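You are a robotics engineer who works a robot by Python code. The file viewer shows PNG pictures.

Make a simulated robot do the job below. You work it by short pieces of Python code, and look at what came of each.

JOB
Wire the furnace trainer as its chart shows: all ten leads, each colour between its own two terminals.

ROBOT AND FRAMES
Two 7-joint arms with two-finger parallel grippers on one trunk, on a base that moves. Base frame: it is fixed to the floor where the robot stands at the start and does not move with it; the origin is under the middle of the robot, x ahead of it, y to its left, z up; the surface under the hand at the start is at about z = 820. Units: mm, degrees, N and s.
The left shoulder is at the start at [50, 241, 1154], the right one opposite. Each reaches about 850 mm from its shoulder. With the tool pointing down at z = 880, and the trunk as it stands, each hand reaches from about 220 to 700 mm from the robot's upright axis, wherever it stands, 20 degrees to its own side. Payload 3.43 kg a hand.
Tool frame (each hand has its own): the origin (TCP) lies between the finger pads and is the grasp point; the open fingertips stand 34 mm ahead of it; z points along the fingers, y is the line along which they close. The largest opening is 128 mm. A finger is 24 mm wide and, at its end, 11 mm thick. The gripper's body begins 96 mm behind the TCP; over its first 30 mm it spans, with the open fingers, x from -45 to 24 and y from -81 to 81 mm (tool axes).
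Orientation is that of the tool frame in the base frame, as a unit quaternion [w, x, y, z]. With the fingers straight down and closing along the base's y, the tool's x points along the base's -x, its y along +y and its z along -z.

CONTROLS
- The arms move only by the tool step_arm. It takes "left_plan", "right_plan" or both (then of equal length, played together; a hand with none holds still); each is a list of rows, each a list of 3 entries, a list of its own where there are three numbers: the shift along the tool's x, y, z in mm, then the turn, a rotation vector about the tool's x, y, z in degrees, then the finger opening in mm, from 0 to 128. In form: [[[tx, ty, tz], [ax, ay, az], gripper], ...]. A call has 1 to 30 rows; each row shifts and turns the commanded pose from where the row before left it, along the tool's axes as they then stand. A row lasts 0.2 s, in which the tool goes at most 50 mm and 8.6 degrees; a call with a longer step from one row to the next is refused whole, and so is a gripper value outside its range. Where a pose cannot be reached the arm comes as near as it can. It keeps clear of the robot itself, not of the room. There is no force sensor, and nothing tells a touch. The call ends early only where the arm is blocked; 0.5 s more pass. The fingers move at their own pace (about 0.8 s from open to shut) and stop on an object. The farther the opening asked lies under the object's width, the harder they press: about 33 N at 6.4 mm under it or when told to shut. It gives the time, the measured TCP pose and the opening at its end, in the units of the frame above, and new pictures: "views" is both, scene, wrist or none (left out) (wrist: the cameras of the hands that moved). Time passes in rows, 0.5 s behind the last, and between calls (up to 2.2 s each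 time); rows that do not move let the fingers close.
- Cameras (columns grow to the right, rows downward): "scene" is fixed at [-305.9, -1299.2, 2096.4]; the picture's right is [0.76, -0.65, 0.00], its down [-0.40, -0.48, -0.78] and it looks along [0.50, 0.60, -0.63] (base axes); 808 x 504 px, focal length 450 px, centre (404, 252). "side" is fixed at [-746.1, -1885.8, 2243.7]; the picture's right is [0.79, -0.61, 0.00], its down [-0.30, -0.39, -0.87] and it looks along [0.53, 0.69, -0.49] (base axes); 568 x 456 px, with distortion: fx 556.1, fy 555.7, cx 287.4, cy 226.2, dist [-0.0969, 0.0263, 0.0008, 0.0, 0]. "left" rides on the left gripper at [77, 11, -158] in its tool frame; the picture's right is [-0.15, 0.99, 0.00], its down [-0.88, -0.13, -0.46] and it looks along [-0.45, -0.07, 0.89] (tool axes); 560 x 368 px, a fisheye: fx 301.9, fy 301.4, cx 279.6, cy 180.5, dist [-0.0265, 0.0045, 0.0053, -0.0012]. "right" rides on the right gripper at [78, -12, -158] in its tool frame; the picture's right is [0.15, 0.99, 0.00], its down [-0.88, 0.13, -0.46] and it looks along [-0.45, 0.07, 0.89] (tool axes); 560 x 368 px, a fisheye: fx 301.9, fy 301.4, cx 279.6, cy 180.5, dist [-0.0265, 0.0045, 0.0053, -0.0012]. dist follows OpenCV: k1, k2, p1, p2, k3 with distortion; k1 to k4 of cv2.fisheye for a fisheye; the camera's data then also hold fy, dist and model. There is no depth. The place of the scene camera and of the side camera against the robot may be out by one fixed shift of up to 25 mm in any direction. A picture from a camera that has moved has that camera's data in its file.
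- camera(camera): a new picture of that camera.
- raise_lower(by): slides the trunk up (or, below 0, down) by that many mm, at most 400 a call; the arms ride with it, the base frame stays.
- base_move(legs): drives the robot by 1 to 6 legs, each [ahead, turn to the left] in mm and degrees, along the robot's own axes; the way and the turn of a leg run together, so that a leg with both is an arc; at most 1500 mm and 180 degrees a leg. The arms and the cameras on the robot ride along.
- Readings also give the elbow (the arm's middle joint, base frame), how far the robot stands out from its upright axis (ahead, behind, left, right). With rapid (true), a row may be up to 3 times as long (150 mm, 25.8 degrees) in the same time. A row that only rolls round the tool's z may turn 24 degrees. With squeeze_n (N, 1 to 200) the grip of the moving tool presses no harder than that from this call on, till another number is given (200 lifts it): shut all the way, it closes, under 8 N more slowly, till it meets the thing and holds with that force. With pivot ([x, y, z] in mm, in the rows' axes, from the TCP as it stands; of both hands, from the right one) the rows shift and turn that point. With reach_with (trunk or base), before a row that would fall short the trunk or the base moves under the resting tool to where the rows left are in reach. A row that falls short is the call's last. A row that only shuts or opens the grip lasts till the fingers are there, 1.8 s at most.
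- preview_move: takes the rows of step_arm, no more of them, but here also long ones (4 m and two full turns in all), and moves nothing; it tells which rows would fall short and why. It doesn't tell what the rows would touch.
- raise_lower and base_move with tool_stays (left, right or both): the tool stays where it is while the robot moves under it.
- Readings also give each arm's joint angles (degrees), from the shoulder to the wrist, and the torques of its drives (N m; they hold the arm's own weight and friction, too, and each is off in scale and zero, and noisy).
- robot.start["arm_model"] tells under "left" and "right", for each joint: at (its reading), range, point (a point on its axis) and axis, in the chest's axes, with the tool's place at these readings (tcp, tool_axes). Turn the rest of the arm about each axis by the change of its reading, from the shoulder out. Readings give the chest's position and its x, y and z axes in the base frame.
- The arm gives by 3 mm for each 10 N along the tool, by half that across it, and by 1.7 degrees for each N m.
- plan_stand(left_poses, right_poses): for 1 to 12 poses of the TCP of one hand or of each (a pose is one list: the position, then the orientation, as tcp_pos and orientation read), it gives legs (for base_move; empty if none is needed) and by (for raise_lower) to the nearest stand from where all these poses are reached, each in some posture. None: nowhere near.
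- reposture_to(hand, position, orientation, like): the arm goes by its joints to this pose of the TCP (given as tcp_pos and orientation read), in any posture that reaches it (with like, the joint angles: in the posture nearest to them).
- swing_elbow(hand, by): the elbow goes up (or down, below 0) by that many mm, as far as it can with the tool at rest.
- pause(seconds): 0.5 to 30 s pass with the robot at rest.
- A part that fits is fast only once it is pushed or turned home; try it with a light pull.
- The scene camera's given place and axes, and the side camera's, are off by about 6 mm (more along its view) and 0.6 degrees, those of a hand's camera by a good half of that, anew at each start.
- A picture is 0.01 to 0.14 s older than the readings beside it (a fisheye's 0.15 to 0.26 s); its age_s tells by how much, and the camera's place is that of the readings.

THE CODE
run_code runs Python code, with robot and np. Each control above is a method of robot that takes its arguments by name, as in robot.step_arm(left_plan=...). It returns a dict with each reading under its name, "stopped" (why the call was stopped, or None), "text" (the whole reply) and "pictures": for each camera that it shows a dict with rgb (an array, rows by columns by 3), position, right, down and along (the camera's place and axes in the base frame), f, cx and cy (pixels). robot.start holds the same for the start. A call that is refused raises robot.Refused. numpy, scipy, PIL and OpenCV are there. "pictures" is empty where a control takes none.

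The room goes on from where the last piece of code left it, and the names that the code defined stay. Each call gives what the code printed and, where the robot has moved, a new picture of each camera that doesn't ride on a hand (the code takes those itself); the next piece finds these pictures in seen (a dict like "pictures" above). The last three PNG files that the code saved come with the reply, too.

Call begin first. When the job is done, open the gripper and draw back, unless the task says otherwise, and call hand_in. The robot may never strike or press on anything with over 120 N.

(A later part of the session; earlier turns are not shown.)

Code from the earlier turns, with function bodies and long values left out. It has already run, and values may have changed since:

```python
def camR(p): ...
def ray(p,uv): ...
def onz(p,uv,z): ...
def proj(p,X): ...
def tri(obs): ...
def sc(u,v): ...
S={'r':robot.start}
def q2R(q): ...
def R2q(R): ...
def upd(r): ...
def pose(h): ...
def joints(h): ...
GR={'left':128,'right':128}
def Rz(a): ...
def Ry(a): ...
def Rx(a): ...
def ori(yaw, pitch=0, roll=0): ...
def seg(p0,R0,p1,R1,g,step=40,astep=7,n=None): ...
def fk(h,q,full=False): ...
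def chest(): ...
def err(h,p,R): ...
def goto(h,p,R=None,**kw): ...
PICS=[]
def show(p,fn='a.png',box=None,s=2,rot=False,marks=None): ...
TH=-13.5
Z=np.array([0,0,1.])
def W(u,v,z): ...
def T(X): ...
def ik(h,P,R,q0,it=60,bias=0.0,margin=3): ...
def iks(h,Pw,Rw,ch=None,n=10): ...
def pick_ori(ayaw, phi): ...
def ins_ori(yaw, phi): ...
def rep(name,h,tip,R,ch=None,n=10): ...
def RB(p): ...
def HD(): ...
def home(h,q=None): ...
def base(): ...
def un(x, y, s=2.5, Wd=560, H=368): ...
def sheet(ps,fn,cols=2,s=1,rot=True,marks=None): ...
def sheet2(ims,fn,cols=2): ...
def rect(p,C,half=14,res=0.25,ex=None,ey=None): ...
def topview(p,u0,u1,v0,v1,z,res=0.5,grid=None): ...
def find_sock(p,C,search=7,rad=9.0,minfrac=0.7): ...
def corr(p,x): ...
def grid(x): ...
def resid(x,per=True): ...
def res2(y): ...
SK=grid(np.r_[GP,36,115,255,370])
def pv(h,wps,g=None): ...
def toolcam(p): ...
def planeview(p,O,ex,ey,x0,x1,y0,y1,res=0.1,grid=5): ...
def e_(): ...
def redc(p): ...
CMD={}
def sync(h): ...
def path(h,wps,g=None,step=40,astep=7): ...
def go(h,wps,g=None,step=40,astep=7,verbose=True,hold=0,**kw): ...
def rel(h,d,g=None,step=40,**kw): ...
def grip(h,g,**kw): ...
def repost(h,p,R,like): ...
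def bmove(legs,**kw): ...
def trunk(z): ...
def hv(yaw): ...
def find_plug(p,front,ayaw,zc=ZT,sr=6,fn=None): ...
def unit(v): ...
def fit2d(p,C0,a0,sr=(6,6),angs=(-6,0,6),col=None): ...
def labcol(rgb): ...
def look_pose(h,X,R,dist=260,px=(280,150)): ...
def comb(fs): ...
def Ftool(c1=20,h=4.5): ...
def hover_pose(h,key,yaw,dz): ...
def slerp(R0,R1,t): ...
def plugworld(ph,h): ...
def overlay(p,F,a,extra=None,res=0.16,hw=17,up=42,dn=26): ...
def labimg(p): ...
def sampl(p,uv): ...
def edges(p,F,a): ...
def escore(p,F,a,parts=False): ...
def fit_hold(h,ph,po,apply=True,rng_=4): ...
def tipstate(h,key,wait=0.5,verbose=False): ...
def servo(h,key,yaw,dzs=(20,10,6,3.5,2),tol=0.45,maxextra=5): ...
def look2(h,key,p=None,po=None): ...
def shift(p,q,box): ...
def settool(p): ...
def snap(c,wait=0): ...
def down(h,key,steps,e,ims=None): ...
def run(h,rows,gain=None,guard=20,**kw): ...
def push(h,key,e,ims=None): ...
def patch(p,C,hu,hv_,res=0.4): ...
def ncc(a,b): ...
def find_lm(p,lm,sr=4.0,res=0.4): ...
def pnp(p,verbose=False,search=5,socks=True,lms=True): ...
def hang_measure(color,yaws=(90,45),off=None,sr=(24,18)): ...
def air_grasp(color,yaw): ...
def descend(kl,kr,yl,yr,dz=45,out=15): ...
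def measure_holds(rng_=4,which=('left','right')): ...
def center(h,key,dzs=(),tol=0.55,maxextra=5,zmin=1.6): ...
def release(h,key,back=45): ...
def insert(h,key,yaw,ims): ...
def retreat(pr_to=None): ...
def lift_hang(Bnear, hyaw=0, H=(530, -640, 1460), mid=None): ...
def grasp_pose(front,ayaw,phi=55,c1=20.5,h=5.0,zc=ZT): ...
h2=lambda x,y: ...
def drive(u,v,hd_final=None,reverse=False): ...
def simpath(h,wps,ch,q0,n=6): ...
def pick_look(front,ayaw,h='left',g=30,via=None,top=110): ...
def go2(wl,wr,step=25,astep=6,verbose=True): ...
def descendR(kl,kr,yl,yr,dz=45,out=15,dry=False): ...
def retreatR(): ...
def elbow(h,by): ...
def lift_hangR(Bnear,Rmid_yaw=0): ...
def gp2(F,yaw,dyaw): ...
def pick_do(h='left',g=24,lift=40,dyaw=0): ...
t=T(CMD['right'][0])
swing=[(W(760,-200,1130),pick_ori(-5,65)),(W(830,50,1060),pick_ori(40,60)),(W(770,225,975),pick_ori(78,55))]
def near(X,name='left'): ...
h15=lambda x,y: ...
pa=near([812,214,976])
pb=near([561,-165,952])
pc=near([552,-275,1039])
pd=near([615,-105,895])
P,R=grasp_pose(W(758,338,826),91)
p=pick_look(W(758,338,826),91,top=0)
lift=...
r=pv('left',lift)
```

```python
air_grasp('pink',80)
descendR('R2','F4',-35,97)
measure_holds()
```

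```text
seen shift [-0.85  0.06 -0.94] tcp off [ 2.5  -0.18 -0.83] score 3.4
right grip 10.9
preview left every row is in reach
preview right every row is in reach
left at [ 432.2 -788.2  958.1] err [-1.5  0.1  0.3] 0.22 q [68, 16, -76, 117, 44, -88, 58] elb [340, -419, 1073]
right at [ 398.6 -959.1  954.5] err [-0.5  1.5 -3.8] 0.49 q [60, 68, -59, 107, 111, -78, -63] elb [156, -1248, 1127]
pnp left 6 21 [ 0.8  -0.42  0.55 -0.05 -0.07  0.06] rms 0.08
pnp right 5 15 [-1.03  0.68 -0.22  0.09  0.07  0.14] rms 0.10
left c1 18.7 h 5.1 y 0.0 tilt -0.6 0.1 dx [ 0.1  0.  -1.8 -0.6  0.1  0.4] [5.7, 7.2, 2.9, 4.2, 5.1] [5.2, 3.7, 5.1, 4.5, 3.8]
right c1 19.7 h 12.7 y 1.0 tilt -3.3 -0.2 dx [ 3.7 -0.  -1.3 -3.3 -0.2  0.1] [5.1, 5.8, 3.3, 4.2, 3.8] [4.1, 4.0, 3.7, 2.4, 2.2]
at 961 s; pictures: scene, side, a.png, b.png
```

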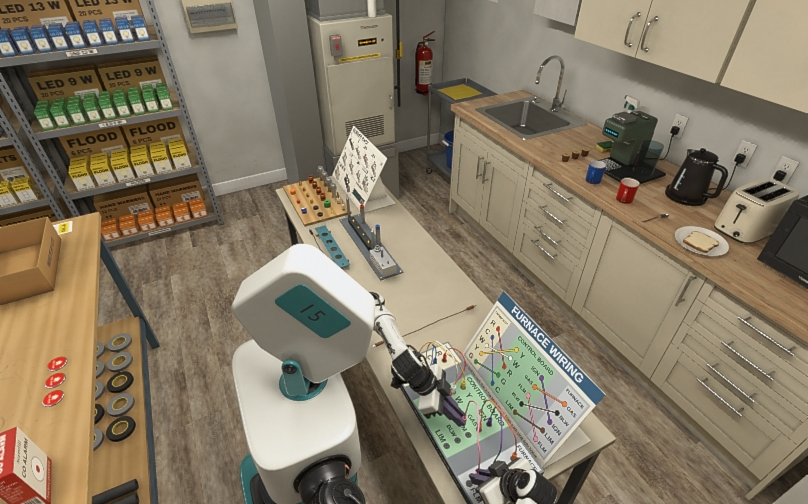

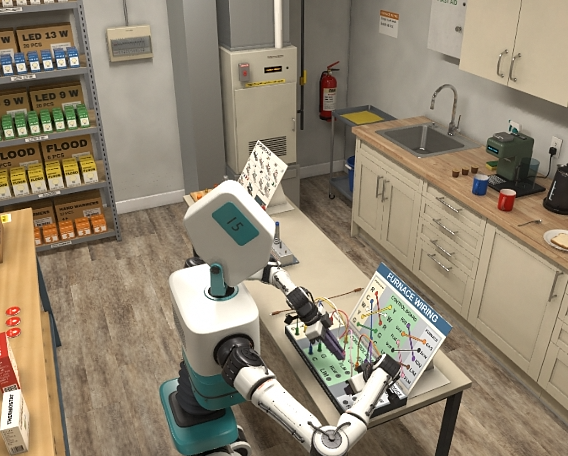

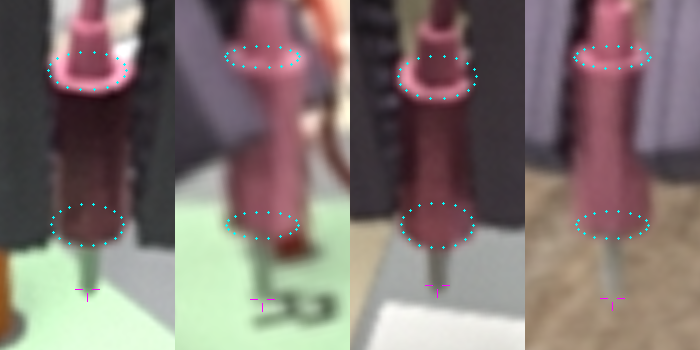

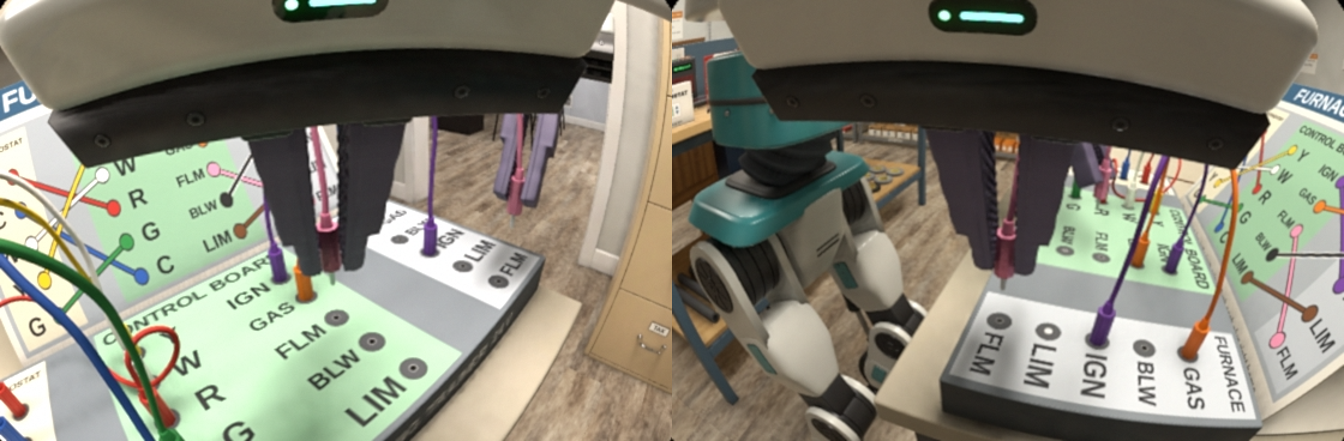

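```python
ims=[]
if insert('left','R2',-33,ims): insert('right','F4',88,ims)
sheet2(ims,'a.png',8)
```

```text
left R2 (-0.4 0.8 14.1) (0.3 1.7 8.4) (-1.0 -0.7 4.2) (-0.9 -0.5 2.1) (0.6 -0.1 2.2) (0.6 -0.1 1.1) (0.7 0.1 2.1) (-1.0 0.6 2.2) (-0.0 0.0 2.2) n 27
 cmd -6.0 tip [ 0.2  0.1 -4. ] n 26 tq1 13.64
 cmd -14.0 tip [ 0.3  0.  -9.3] n 23 tq1 11.64
 cmd -21.0 tip [  0.4   0.  -14.1] n 23 tq1 8.72
 cmd -24.0 tip [  0.4  -0.1 -14.1] n 23 tq1 8.51
 cmd -15.6 tip [  0.4  -0.  -14.1] n 23 tq1 14.13
HOME
left grip 20.4
right F4 (1.1 0.4 15.6) (0.6 -0.2 8.7) (0.9 0.0 4.4) (-0.2 0.4 3.0) n 15
 cmd -6.0 tip [-0.1  1.2 -4. ] n 14 tq1 7.44
 cmd -14.0 tip [-0.1  1.1 -9.6] n 13 tq1 6.41
 cmd -21.0 tip [ -0.    1.2 -14.7] n 13 tq1 5.38
 cmd -24.0 tip [ -0.    1.1 -14.7] n 13 tq1 2.93
 cmd -16.2 tip [ -0.    1.1 -14.7] n 13 tq1 7.08
HOME
right grip 19.7
at 995 s; pictures: scene, side, a.png
```

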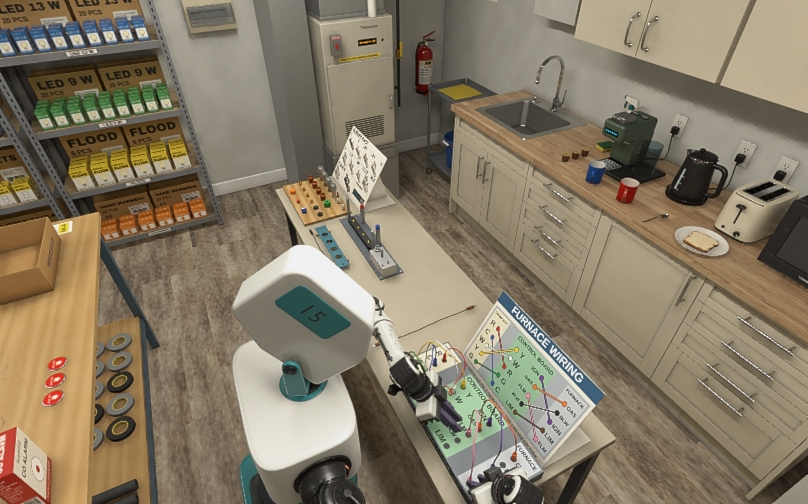

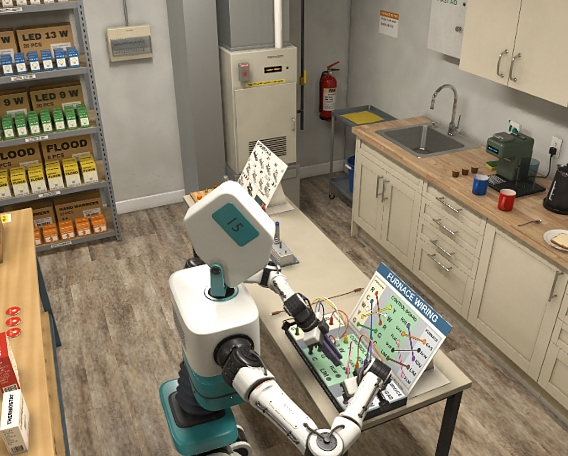

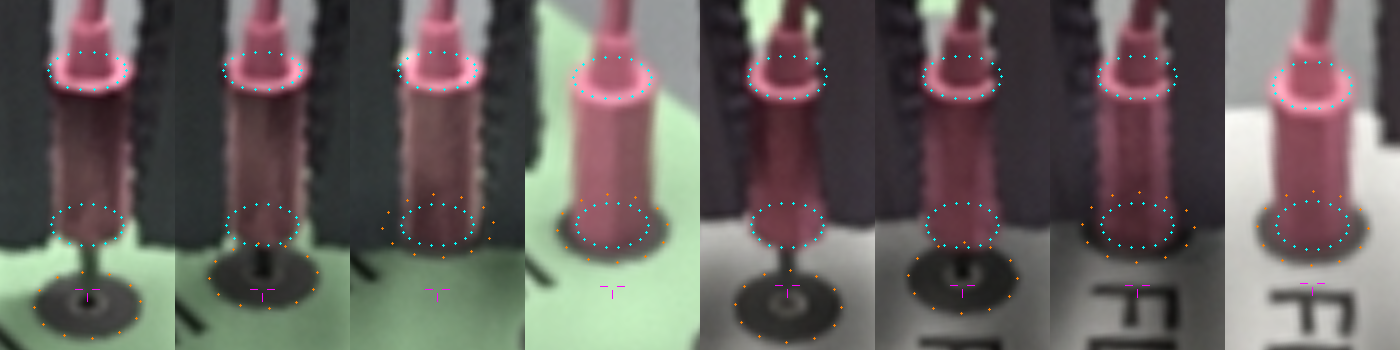

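```python
retreatR()
elbow('left',50)
Rm=slerp(CMD['left'][1],pick_ori(10,55),0.6)
Fo,yo=W(373.3,-15.3,826),-90
P,R=grasp_pose(Fo-hv(yo)*28,yo+180,phi=40,c1=18,h=4.5)
via=[(W(560,-330,1100),Rm),(W(560,-220,1040),pick_ori(20,55)),(W(440,-70,980),pick_ori(65,45)),(P+Z*35,R)]
R2=pick_ori(75,40); Pd=W(362,-320,P[2]+12)
r=pv('left',via+[(P,R),(Pd,R2)])
simpath('left',via+[(P,R),(Pd,R2)],chest(),joints('left'))
if 'every row' in r['text']:
    go('left',via,g=32)
    p=snap('left',0.6); Fo2,yo2=find_plug(p,Fo,yo,sr=5,fn='a.png'); show(p,'b.png',s=1.5)
```

```text
right grip 110.3
left at [ 521.3 -450.8 1130.9] err [ 1.3 -0.7  0.9] 0.15 grip 20.4 q [67, 57, -34, 85, 108, -94, -44] elb [232, -229, 1134]
elbow None [ 214.84 -210.77 1180.2 ] [ 83.5  64.6 -60.3  85.4 120.2 -84.6 -48.6] (array([ 0.9, -0.7,  0.3]), 0.16)
preview left every row is in reach
   [94, 67, -73, 93, 82, -84, -103] e 0.0 elb [194, -204, 1204]
   [80, 86, -81, 111, 42, -54, -117] e 0.0 elb [99, -173, 1183]
   [70, 90, -78, 103, 43, -76, -92] e 0.0 elb [75, -170, 1186]
   [58, 87, -78, 89, 47, -77, -74] e 0.0 elb [90, -172, 1173]
   [51, 84, -75, 86, 45, -73, -71] e 0.0 elb [100, -174, 1161]
   [54, 65, -80, 128, 37, -110, -43] e 0.0 elb [179, -208, 1105]
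left at [371.9 -19.3 891.1] err [-1.4 -1.4  0.8] 0.33 grip 32.4 q [60, 88, -80, 90, 48, -76, -73] elb [92, -172, 1177]
plug front [373.9 -15.  826. ] yaw -90.0 score 4.97
at 1012 s; pictures: scene, side, a.png, b.png
```

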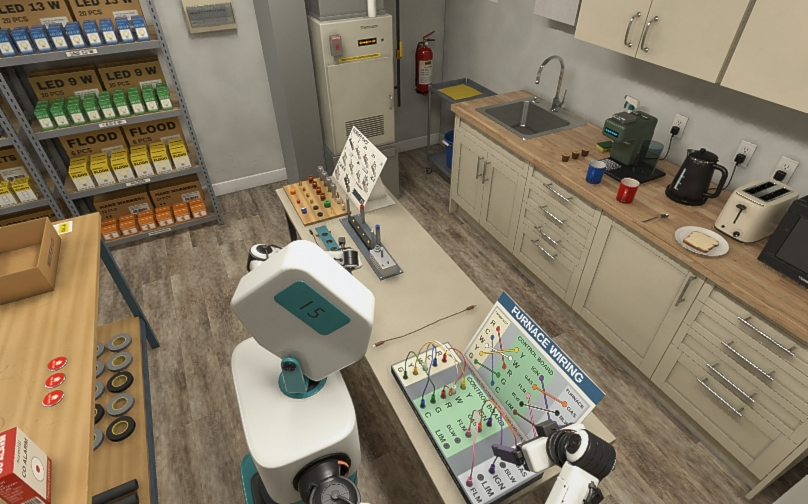

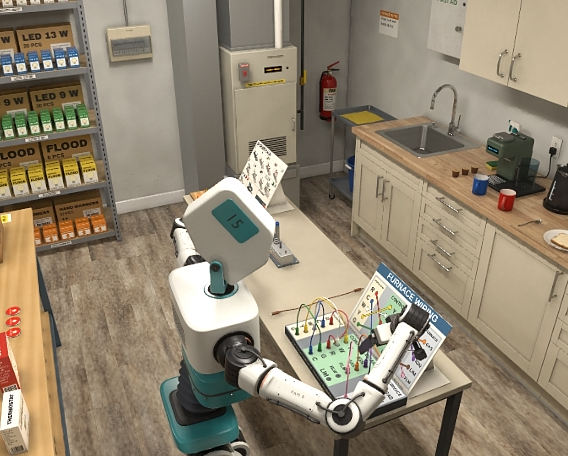

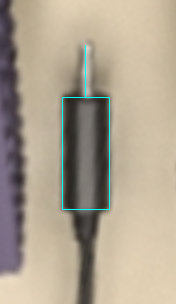

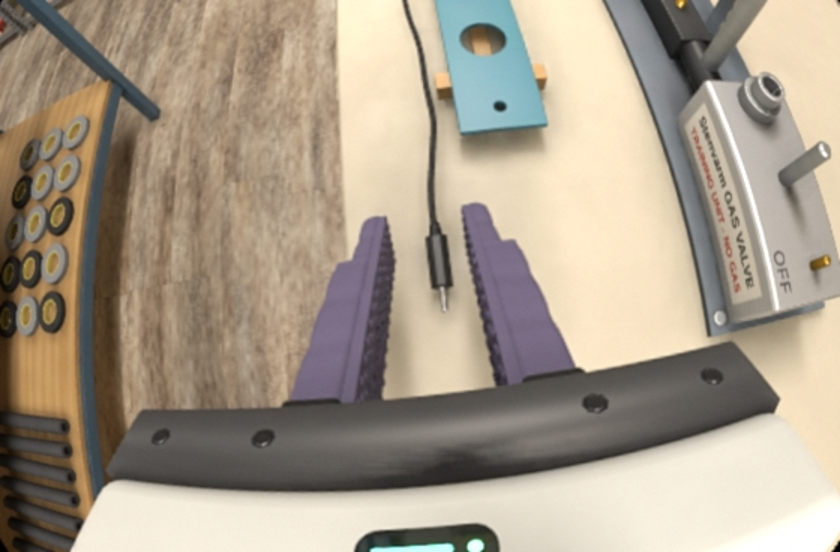

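```python
P,R=grasp_pose(Fo2-hv(yo2)*28,yo2+180,phi=40,c1=18,h=4.5)
goto('left',P+Z*12,R,verbose=False); goto('left',P,R,step=5)
grip('left',0)
rel('left',Z*14,step=7,verbose=False)
assert 9.5<S['r']['left_grip_width']<13
R2=pick_ori(52,38); Pd=W(395,-420,P[2]+14)
wp=[(W(362,-150,P[2]+14),pick_ori(85,40)),(W(364,-290,P[2]+18),pick_ori(68,40)),(Pd,R2)]
r=pv('left',wp); assert 'every row' in r['text']
go('left',wp,step=15)
goto('left',Pd-Z*13,R2,step=4)
grip('left',34); rel('left',Z*60,verbose=False)
R=pick_ori(65,48); goto('left',look_pose('left',W(385,-20,826),R,300,(280,160)),R,g=70)
p1=snap('left',0.6)
topview(p1,320,480,-120,140,826,0.3,20).save('b.png')
```

```text
left at [372.4 -17.  854.1] err [-1.5  0.6 -1.2] 0.23 grip 32.4 q [56, 85, -81, 87, 46, -73, -71] elb [99, -173, 1162]
left grip 10.8
preview left every row is in reach
left at [ 392.5 -418.4  869.6] err [-2.4  1.6  0.3] 0.13 grip 10.8 q [59, 54, -85, 132, 33, -111, -53] elb [229, -243, 1081]
left at [ 395.4 -420.8  855. ] err [ 0.4 -0.8 -1.3] 0.13 grip 10.7 q [57, 54, -86, 131, 31, -109, -53] elb [230, -246, 1075]
left grip 33.8
left at [365.1 -77.6 933.2] err [-1.6  1.9 -1.3] 0.22 grip 69.6 q [61, 102, -84, 117, 33, -69, -77] elb [20, -172, 1206]
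at 1027 s; pictures: scene, side, b.png
```

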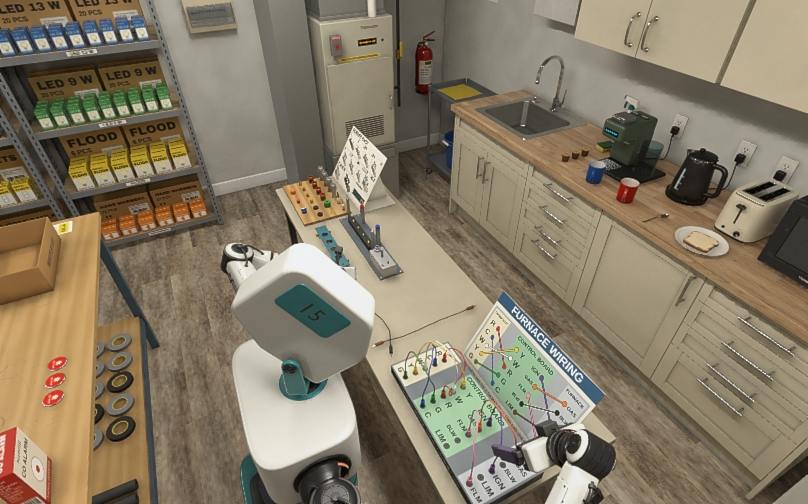

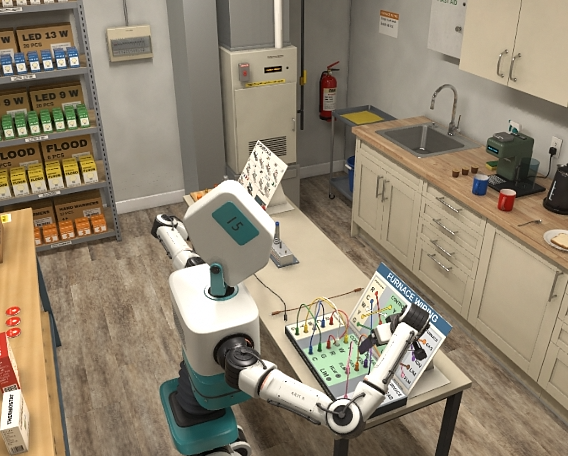

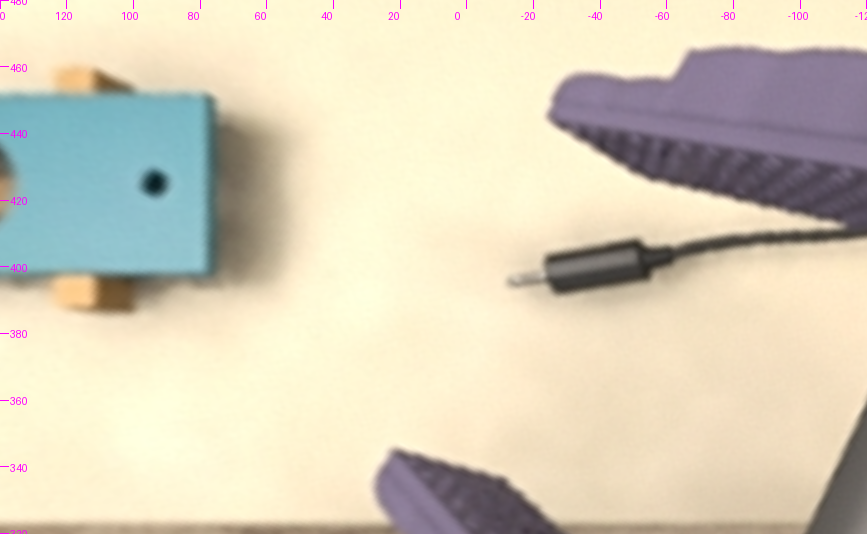

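```python
F,yaw=find_plug(p1,W(397.5,-26,826),100)
P,R=gp2(F,yaw,-7)
r=pv('left',[(P+Z*45,R),(P,R)]); assert 'every row' in r['text']
goto('left',P+Z*45,R,g=32)
p=snap('left',0.6); F,yaw=find_plug(p,F,yaw); S['pk']=(F,yaw); S['pkim']=[S['im']]
pick_do(g=30,dyaw=-7)
wp=[(W(440,-110,980),pick_ori(55,60)),(W(510,-210,1090),pick_ori(25,68)),(W(520,-320,1200),pick_ori(8,76)),(W(520,-380,1450),pick_ori(0,82))]
r=pv('left',wp+[(W(530,-860,1460),pick_ori(-35,82))]); assert 'every row' in r['text']
go('left',wp,step=22); goto('left',W(530,-860,1460),pick_ori(-35,82),step=18)
upd(robot.pause(seconds=7))
S['hoff']=np.array([-25,0,-375.])
C,a,e=hang_measure('black',yaws=(90,45))
sheet2(S['pkim']+S['hims'],'a.png',5)
```

```text
plug front [397.7 -25.6 826. ] yaw 99.7 score 4.88
preview left every row is in reach
left at [403.4 -67.2 895.8] err [ 1.3 -0.5  0.5] 0.28 grip 31.6 q [60, 76, -82, 94, 32, -95, -60] elb [145, -183, 1140]
plug front [397. -26. 826.] yaw 99.7 score 5.21
plug front [397.2 -23.7 826. ] yaw 99.7 score 5.27
left at [402.3 -66.5 849.9] err [ 0.2  0.1 -0.4] 0.18 grip 29.8 q [56, 73, -84, 89, 30, -90, -55] elb [154, -192, 1124]
height off -0.1
left grip 10.5
preview left every row is in reach
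left at [ 520.  -380.1 1450. ] err [ 0.  -0.1  0. ] 0.11 grip 10.5 q [105, 62, -43, 108, 59, -83, -143] elb [211, -217, 1244]
left at [ 528.6 -858.7 1459.7] err [-1.4  1.3 -0.3] 0.31 grip 10.5 q [113, 4, -57, 83, 48, -70, -130] elb [338, -481, 1316]
0 [ 508.1 -845.4 1091. ] [ 0.02  0.   -1.  ] 3.7
2 [ 507.1 -843.6 1087.6] [-0.01  0.01 -1.  ] 4.5
B [ 507.68 -842.53 1088.18] [ 0.01  0.03 -1.  ] [array([ 0.4, -1.2]), array([0.1, 1.3])] off [ -27.83    1.49 -371.74]
at 1061 s; pictures: scene, side, a.png
```

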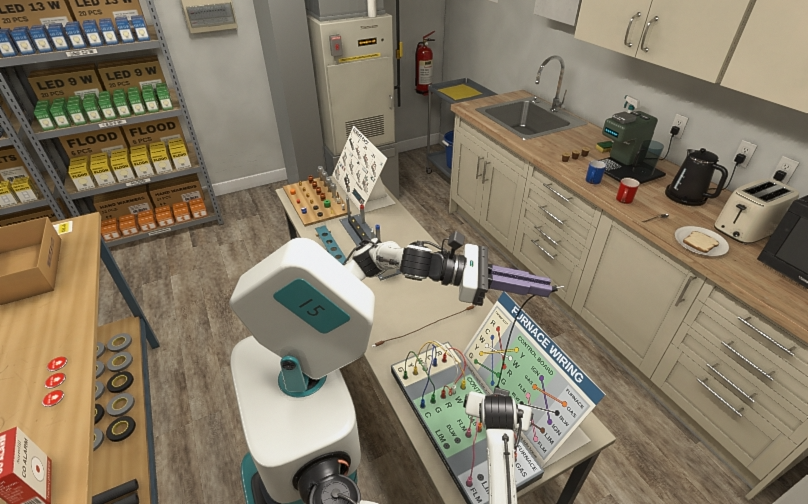

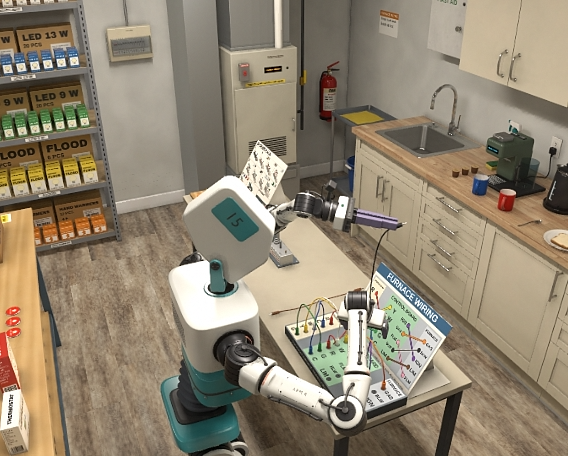

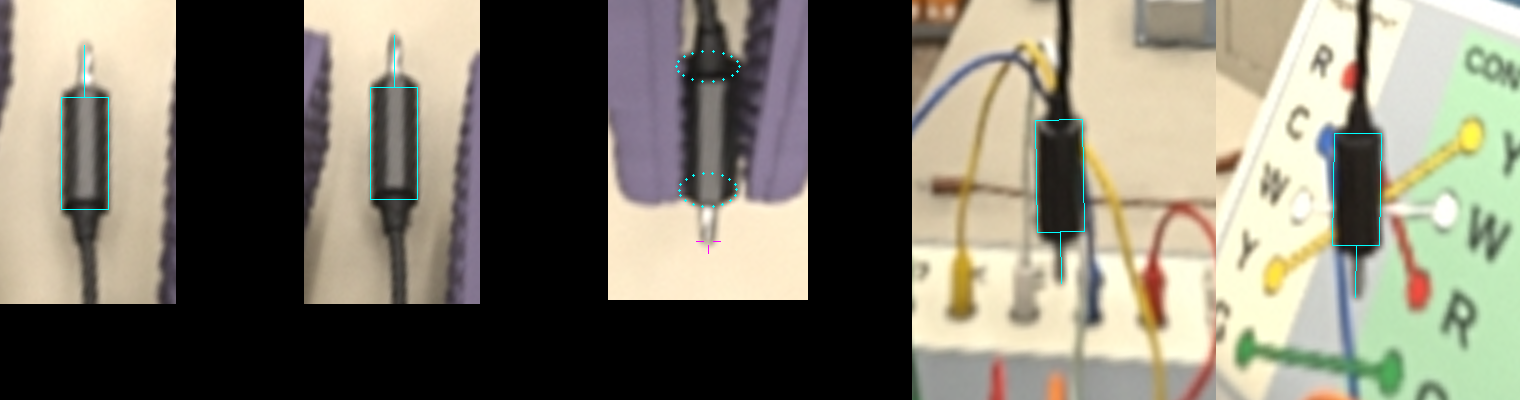

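```python
air_grasp('black',45)
descendR('R3','F1',-20,72)
measure_holds()
```

```text
seen shift [ 0.26 -0.2  -0.54] tcp off [ 0.59 -1.31 -0.89] score 5.1
right grip 11.1
preview left every row is in reach
preview right every row is in reach
left at [ 393.6 -793.9  957.6] err [ 0.6  3.3 -0.2] 0.33 q [83, 8, -93, 119, 47, -91, 92] elb [364, -466, 1154]
right at [ 490.6 -960.7  957.4] err [-1.2 -0.9 -0.9] 0.25 q [56, 60, -53, 99, 98, -72, -42] elb [183, -1225, 1107]
pnp left 4 22 [ 1.12  0.27  0.6   0.05 -0.1  -0.05] rms 0.11
pnp right 4 13 [-0.02  0.42  1.07 -0.01 -0.14 -0.02] rms 0.10
left c1 20.3 h 4.6 y 0.1 tilt -0.2 0.7 dx [-0.4  0.1 -0.2 -0.2  0.7 -0.5] [6.9, 4.2, 3.9, 4.8, 4.6] [6.0, 3.1, 6.4, 4.9, 4.9]
right c1 21.6 h 8.1 y 0.9 tilt -0.1 0.0 dx [-0.9 -0.1  0.6 -0.1  0.  -0.1] [6.2, 3.8, 4.1, 3.7, 3.5] [3.7, 2.7, 5.4, 5.2, 4.7]
at 1077 s; pictures: scene, side, a.png, b.png
```

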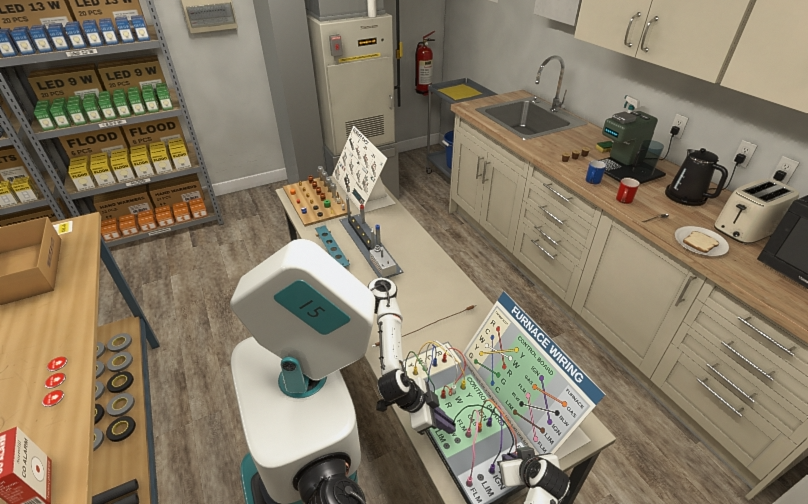

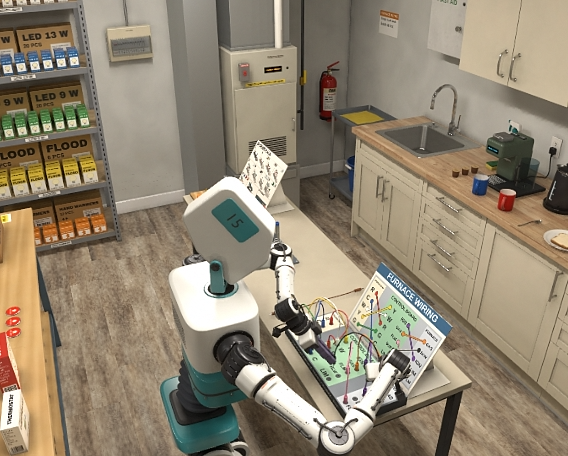

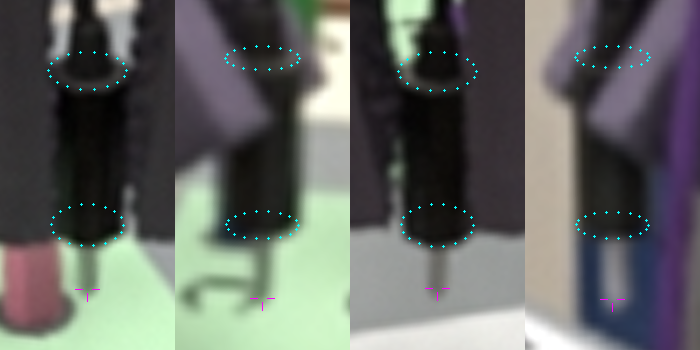

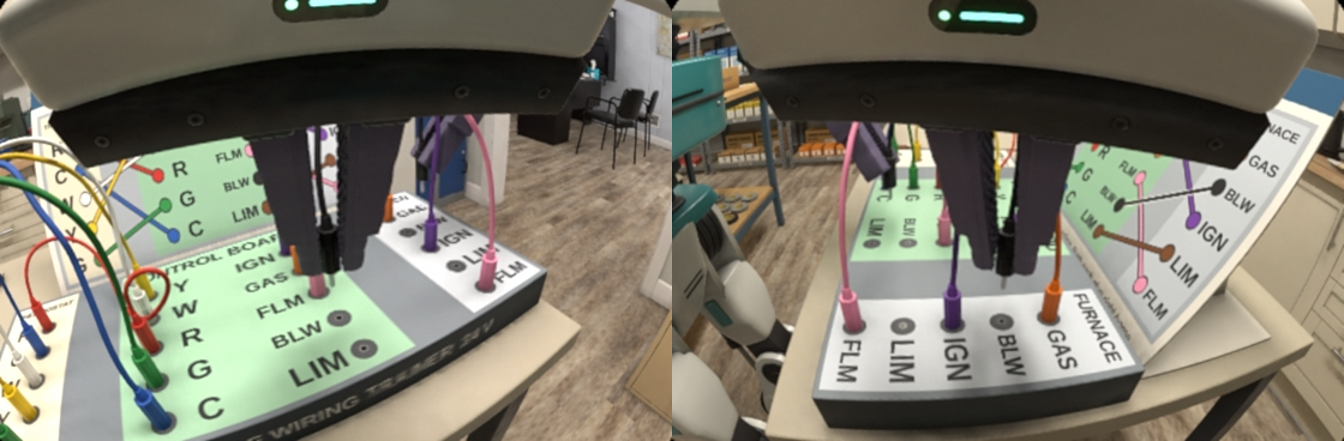

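```python
ims=[]
if insert('left','R3',-35,ims): insert('right','F1',87,ims)
sheet2(ims,'a.png',8)
```

```text
left R3 (-0.0 0.3 16.1) (-0.3 -0.3 9.2) (-0.3 0.6 4.7) (0.5 0.0 1.5) n 23
 cmd -6.0 tip [ 0.5 -0.2 -4.4] n 21 tq1 13.59
 cmd -14.0 tip [ 0.6 -0.3 -9.5] n 20 tq1 11.74
 cmd -21.0 tip [  0.6  -0.3 -14.1] n 19 tq1 10.02
 cmd -24.0 tip [  0.6  -0.3 -14.1] n 18 tq1 8.21
 cmd -15.6 tip [  0.5  -0.3 -14.1] n 19 tq1 13.18
HOME
left grip 19.7
right F1 (0.1 0.5 16.7) (-0.4 -0.5 8.3) (0.3 1.2 4.6) (-0.4 -0.5 1.9) (0.1 0.6 2.0) (0.1 0.5 0.8) n 15
 cmd -6.0 tip [ 0.2  0.5 -4.1] n 15 tq1 10.31
 cmd -14.0 tip [ 0.4  0.6 -8.7] n 14 tq1 9.07
 cmd -21.0 tip [  0.5   0.7 -13.7] n 13 tq1 7.05
 cmd -24.0 tip [  0.5   0.8 -13.7] n 13 tq1 6.5
 cmd -15.2 tip [  0.4   0.7 -13.6] n 13 tq1 11.39
HOME
right grip 20.0
at 1108 s; pictures: scene, side, a.png
```

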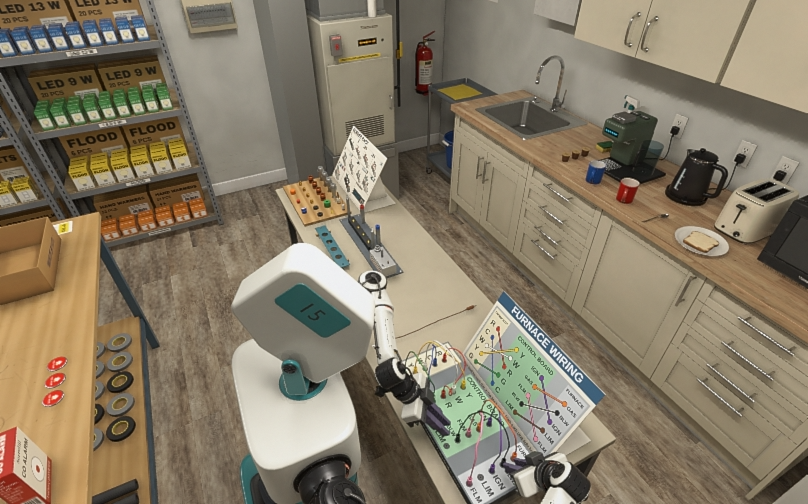

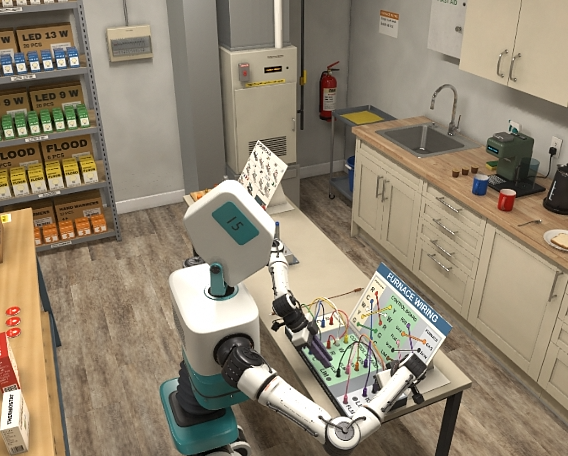

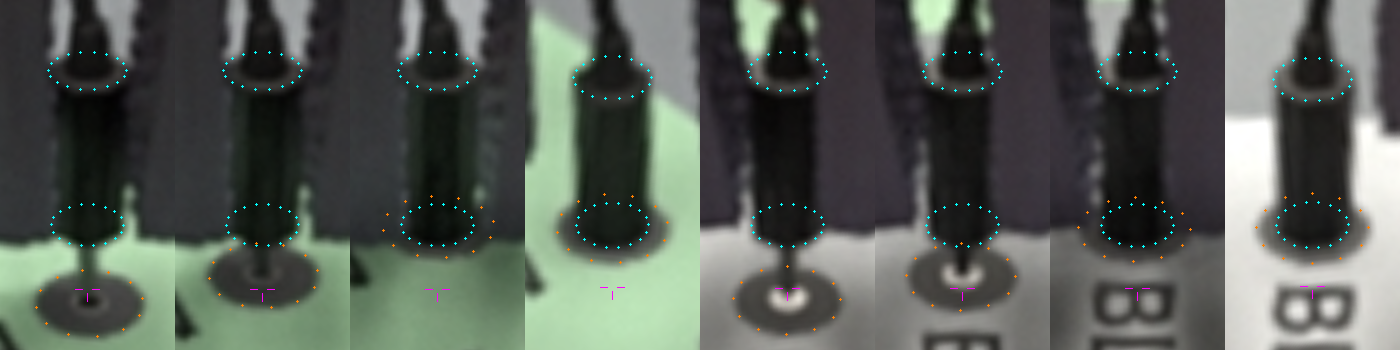

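```python
retreatR()
elbow('left',50)
Rm=slerp(CMD['left'][1],pick_ori(5,55),0.6)
P,R=grasp_pose(W(783,-368,826),2)
via=[(W(600,-360,1060),Rm)]
r=pv('left',via+[(P+Z*110-hv(2)*40,R),(P,R)]); assert 'every row' in r['text']
p=pick_look(W(783,-368,826),2,via=via)
pick_do(g=26,dyaw=max(0,1-S['pk'][1]))
lift_hangR((388,-369))
bmove([[-35,0]])
goto('left',W(520,-860,1460),pick_ori(-35,82),step=15)
upd(robot.pause(seconds=7))
S['hoff']=np.array([-25,0,-374.])
C,a,e=hang_measure('brown',yaws=(90,45))
sheet2(S['pkim']+S['hims'],'a.png',5)
```

```text
right grip 110.4
left at [ 521.8 -451.  1130.5] err [ 1.8 -0.9  0.5] 0.25 grip 19.7 q [77, 62, -50, 84, 116, -88, -46] elb [217, -217, 1162]
elbow None [ 204.52 -208.93 1208.2 ] [ 98.1  66.6 -80.6  85.4 127.6 -79.1 -52.3] (array([-0.1, -0.3,  0.2]), 0.19)
preview left every row is in reach
left at [ 742.9 -369.2  895.2] err [ 1.4  0.3 -0.1] 0.38 grip 29.6 q [76, 46, -98, 68, 36, -28, -116] elb [282, -276, 1134]
plug front [ 782.4 -366.7  826. ] yaw 0.5 score 4.11
plug front [ 781.9 -367.6  826. ] yaw 0.1 score 3.97
left at [ 740.4 -366.9  851.6] err [0.2 0.3 1.3] 0.24 grip 25.4 q [72, 44, -97, 63, 32, -23, -114] elb [284, -282, 1108]
height off 0.6
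left grip 10.7
preview left every row is in reach
left at [ 519.2 -369.5 1452.8] err [-0.8 -1.2  2.8] 0.43 grip 10.7 q [121, 67, -63, 106, 65, -76, -141] elb [172, -205, 1258]
left at [ 530.8 -859.1 1458.7] err [ 0.8  0.9 -1.3] 0.1 grip 10.7 q [121, 8, -69, 82, 56, -62, -125] elb [314, -462, 1350]
base None [ -34.3  -718.56   -1.3 ]
left at [ 520.3 -860.6 1458.9] err [ 0.3 -0.7 -1.1] 0.07 grip 10.7 q [120, 6, -69, 77, 56, -59, -128] elb [287, -465, 1345]
0 [ 497.6 -846.1 1087.7] [-0.01 -0.   -1.  ] 3.8
1 [ 496.7 -843.4 1086.5] [ 0.01 -0.01 -1.  ] 4.1
B [ 497.36 -842.57 1085.8 ] [-0.01 -0.03 -1.  ] [array([-0. ,  0.1]), array([-0. , -0.1])] off [ -28.84    1.45 -373.65]
at 1163 s; pictures: scene, side, a.png
```

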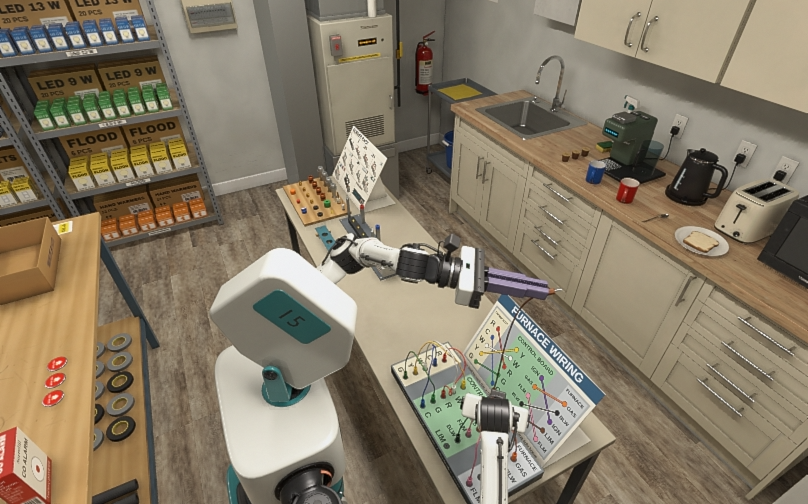

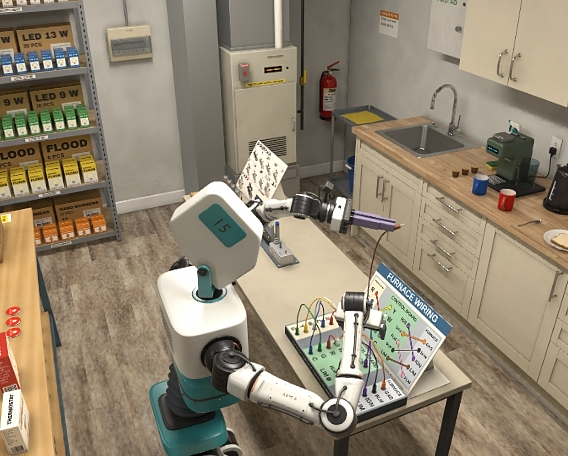

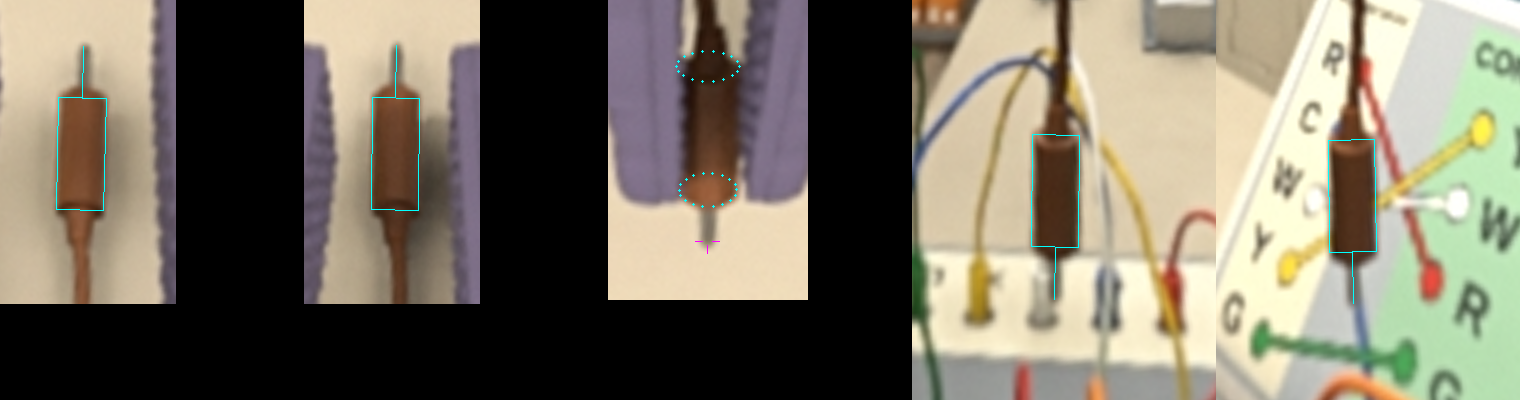

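```python
air_grasp('brown',45)
descendR('R4','F3',-26,65)
measure_holds()
```

```text
seen shift [ 0.47 -0.39  0.79] tcp off [ 1.82  0.42 -0.48] score 3.8
right grip 11.2
preview left every row is in reach
preview right every row is in reach
left at [ 358.5 -794.2  956.6] err [-0.2 -0.7 -1.2] 0.28 q [78, 11, -88, 120, 45, -90, 82] elb [324, -443, 1126]
right at [ 416.3 -961.1  960.4] err [ 0.5 -2.9  2.1] 0.35 q [53, 68, -52, 112, 96, -66, -30] elb [108, -1245, 1120]
pnp left 2 19 [-0.56 -0.65  0.04 -0.01 -0.08 -0.05] rms 0.07
pnp right 2 13 [-1.14  0.89 -0.    0.14 -0.15 -0.04] rms 0.11
left c1 21.2 h 4.2 y 0.3 tilt -0.9 0.5 dx [-0.8  0.3  0.7 -0.9  0.5  0.2] [6.9, 5.4, 3.8, 5.4, 5.4] [7.0, 2.5, 6.2, 5.4, 5.2]
right c1 19.7 h 11.0 y 0.8 tilt -1.2 0.2 dx [ 2.  -0.2 -1.3 -1.2  0.2  0.1] [6.2, 4.8, 3.5, 4.4, 4.0] [5.2, 2.5, 4.4, 3.8, 2.5]
at 1178 s; pictures: scene, side, a.png, b.png
```

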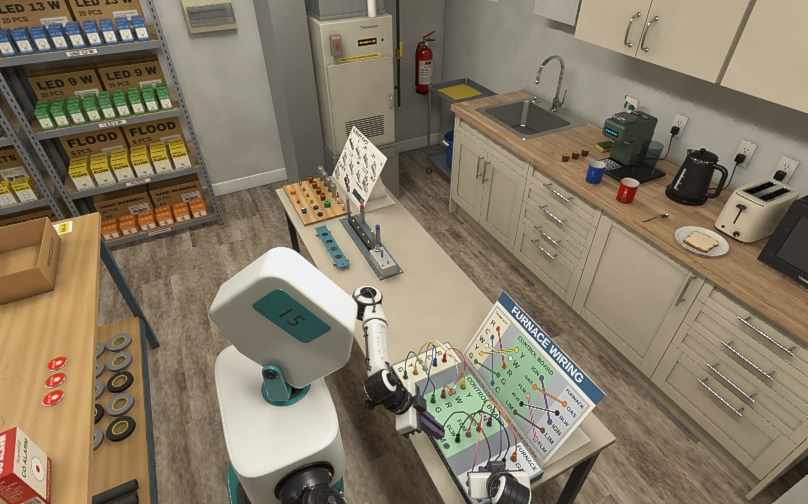

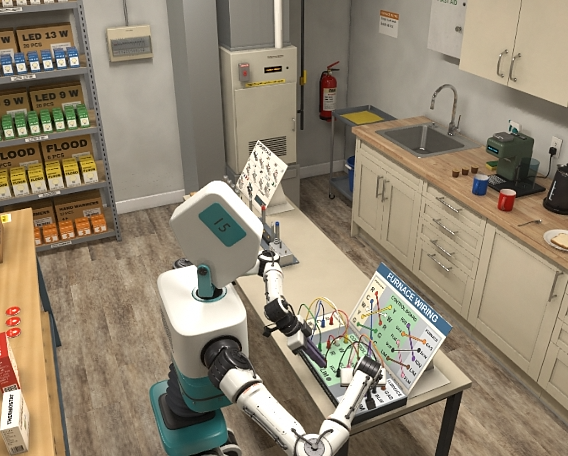

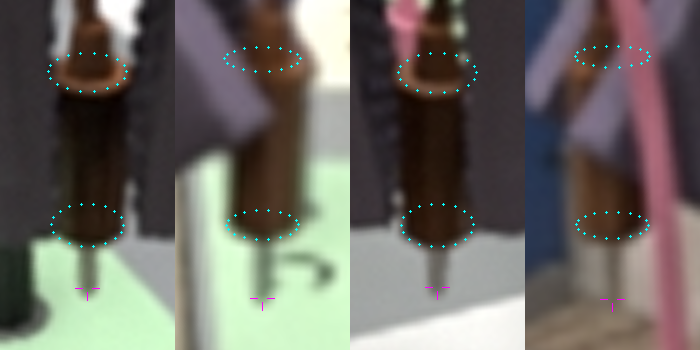

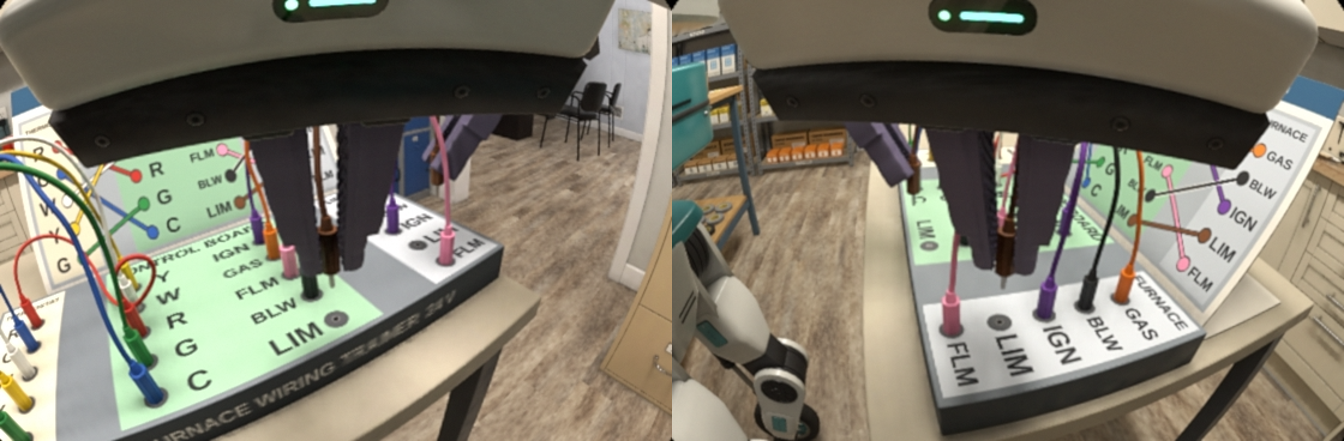

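```python
ims=[]
if insert('left','R4',-38,ims): insert('right','F3',88,ims)
sheet2(ims,'a.png',8)
```

```text
left R4 (-0.6 0.5 14.3) (-0.5 -0.7 8.4) (-0.2 0.2 5.3) (0.1 -1.2 1.2) (0.9 -0.2 2.3) (0.8 -0.3 2.2) (-0.2 0.2 2.1) n 22
 cmd -6.0 tip [ 0.2  0.  -4.2] n 22 tq1 13.18
 cmd -14.0 tip [ 0.2  0.  -9.7] n 16 tq1 9.97
 cmd -21.0 tip [  0.3  -0.  -13.7] n 13 tq1 8.2
 cmd -24.0 tip [  0.4  -0.1 -13.8] n 14 tq1 7.25
 cmd -15.3 tip [  0.4  -0.  -13.8] n 15 tq1 12.77
HOME
left grip 19.6
right F3 (0.5 -0.2 17.0) (0.6 -0.2 9.7) (-0.4 0.3 4.5) (-0.3 0.2 2.0) n 13
 cmd -6.0 tip [ 0.2  0.3 -4.3] n 13 tq1 9.29
 cmd -14.0 tip [ 0.3  0.4 -9.5] n 12 tq1 7.33
 cmd -21.0 tip [  0.3   0.3 -13.6] n 12 tq1 5.21
 cmd -24.0 tip [  0.3   0.3 -13.6] n 12 tq1 3.06
 cmd -15.1 tip [  0.3   0.2 -13.6] n 12 tq1 8.69
HOME
right grip 19.9
at 1210 s; pictures: scene, side, a.png
```

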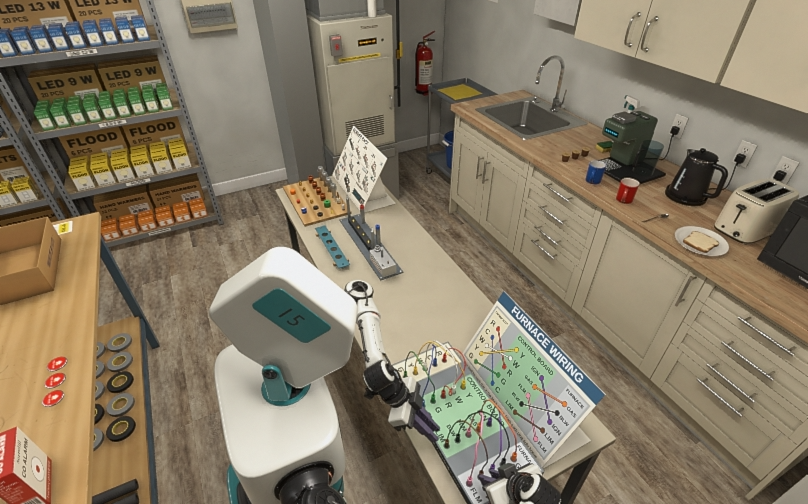

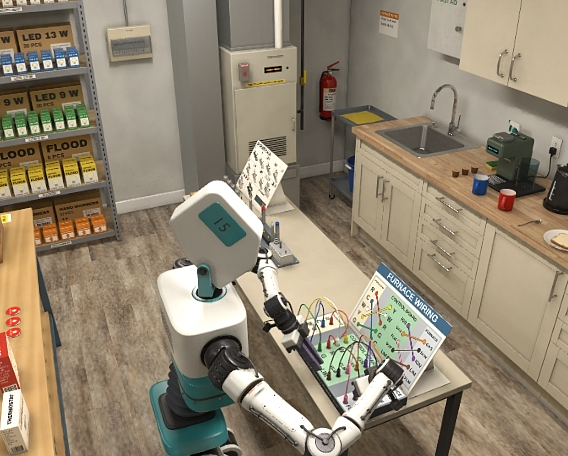

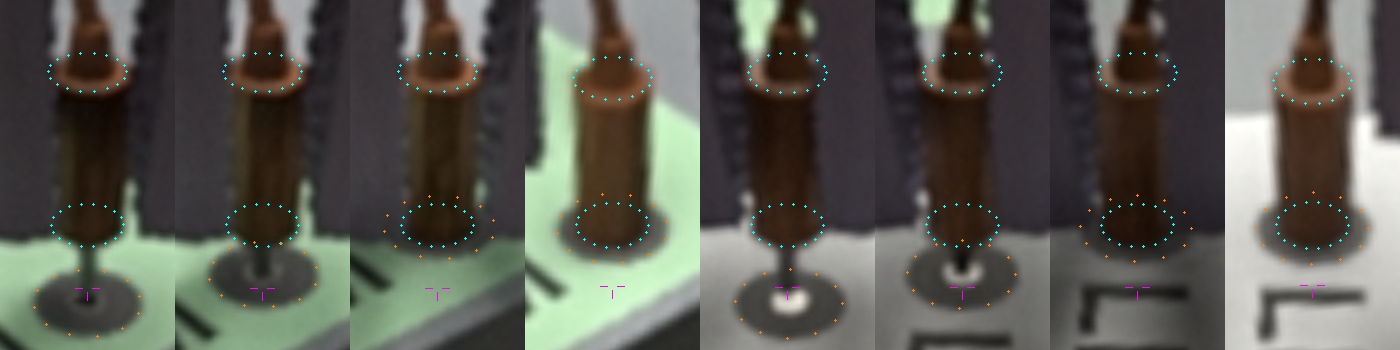

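```python
def col_ims(p,c): return [overlay(p,SK[f'{c}{i}']+Z*0.55,-Z,extra=SK[f'{c}{i}'],res=0.2,hw=14,up=34,dn=11) for i in range(5)]
for h in GR: rel(h,-CMD[h][1][:,2]*40+Z*10,step=25,verbose=False)
goto('right',W(466,-1010,975),ori(TH+90,35),verbose=False); grip('right',128)
pF=pnp(snap('right',0.6),True)
goto('left',W(340,-730,985),ori(TH-42,35),verbose=False); grip('left',128)
pR=pnp(snap('left',0.6),True)
go('left',[(W(340,-730,1110),None),(W(470,-600,1140),ins_ori(-70,48)),(W(466,-440,1100),ori(TH-90,35)),(W(466,-465,975),ori(TH-90,35))],verbose=False)
pT=pnp(snap('left',0.6),True)
go('right',[(W(440,-1010,1110),None),(W(330,-800,1110),ori(TH+45,35)),(W(335,-765,990),ori(TH+42,35))],verbose=False)
pLc=pnp(snap('right',0.6),True)
sheet2(col_ims(pT,'T')+col_ims(pLc,'L')+col_ims(pR,'R')+col_ims(pF,'F'),'a.png',10)
sheet([pT,pLc,pR,pF],'b.png',2,s=1.3)
```

```text
right grip 127.9
pnp right 0 14 [ 0.36  0.36  1.1   0.19 -0.16  0.06] rms 0.09
left grip 127.5
pnp left 0 10 [-0.47  0.92  0.76  0.04  0.    0.02] rms 0.06
pnp left 0 8 [ 0.18 -0.35 -0.21  0.11  0.08 -0.12] rms 0.03
pnp right 0 9 [0.45 0.21 0.3  0.09 0.05 0.05] rms 0.08
at 1227 s; pictures: scene, side, a.png, b.png
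```

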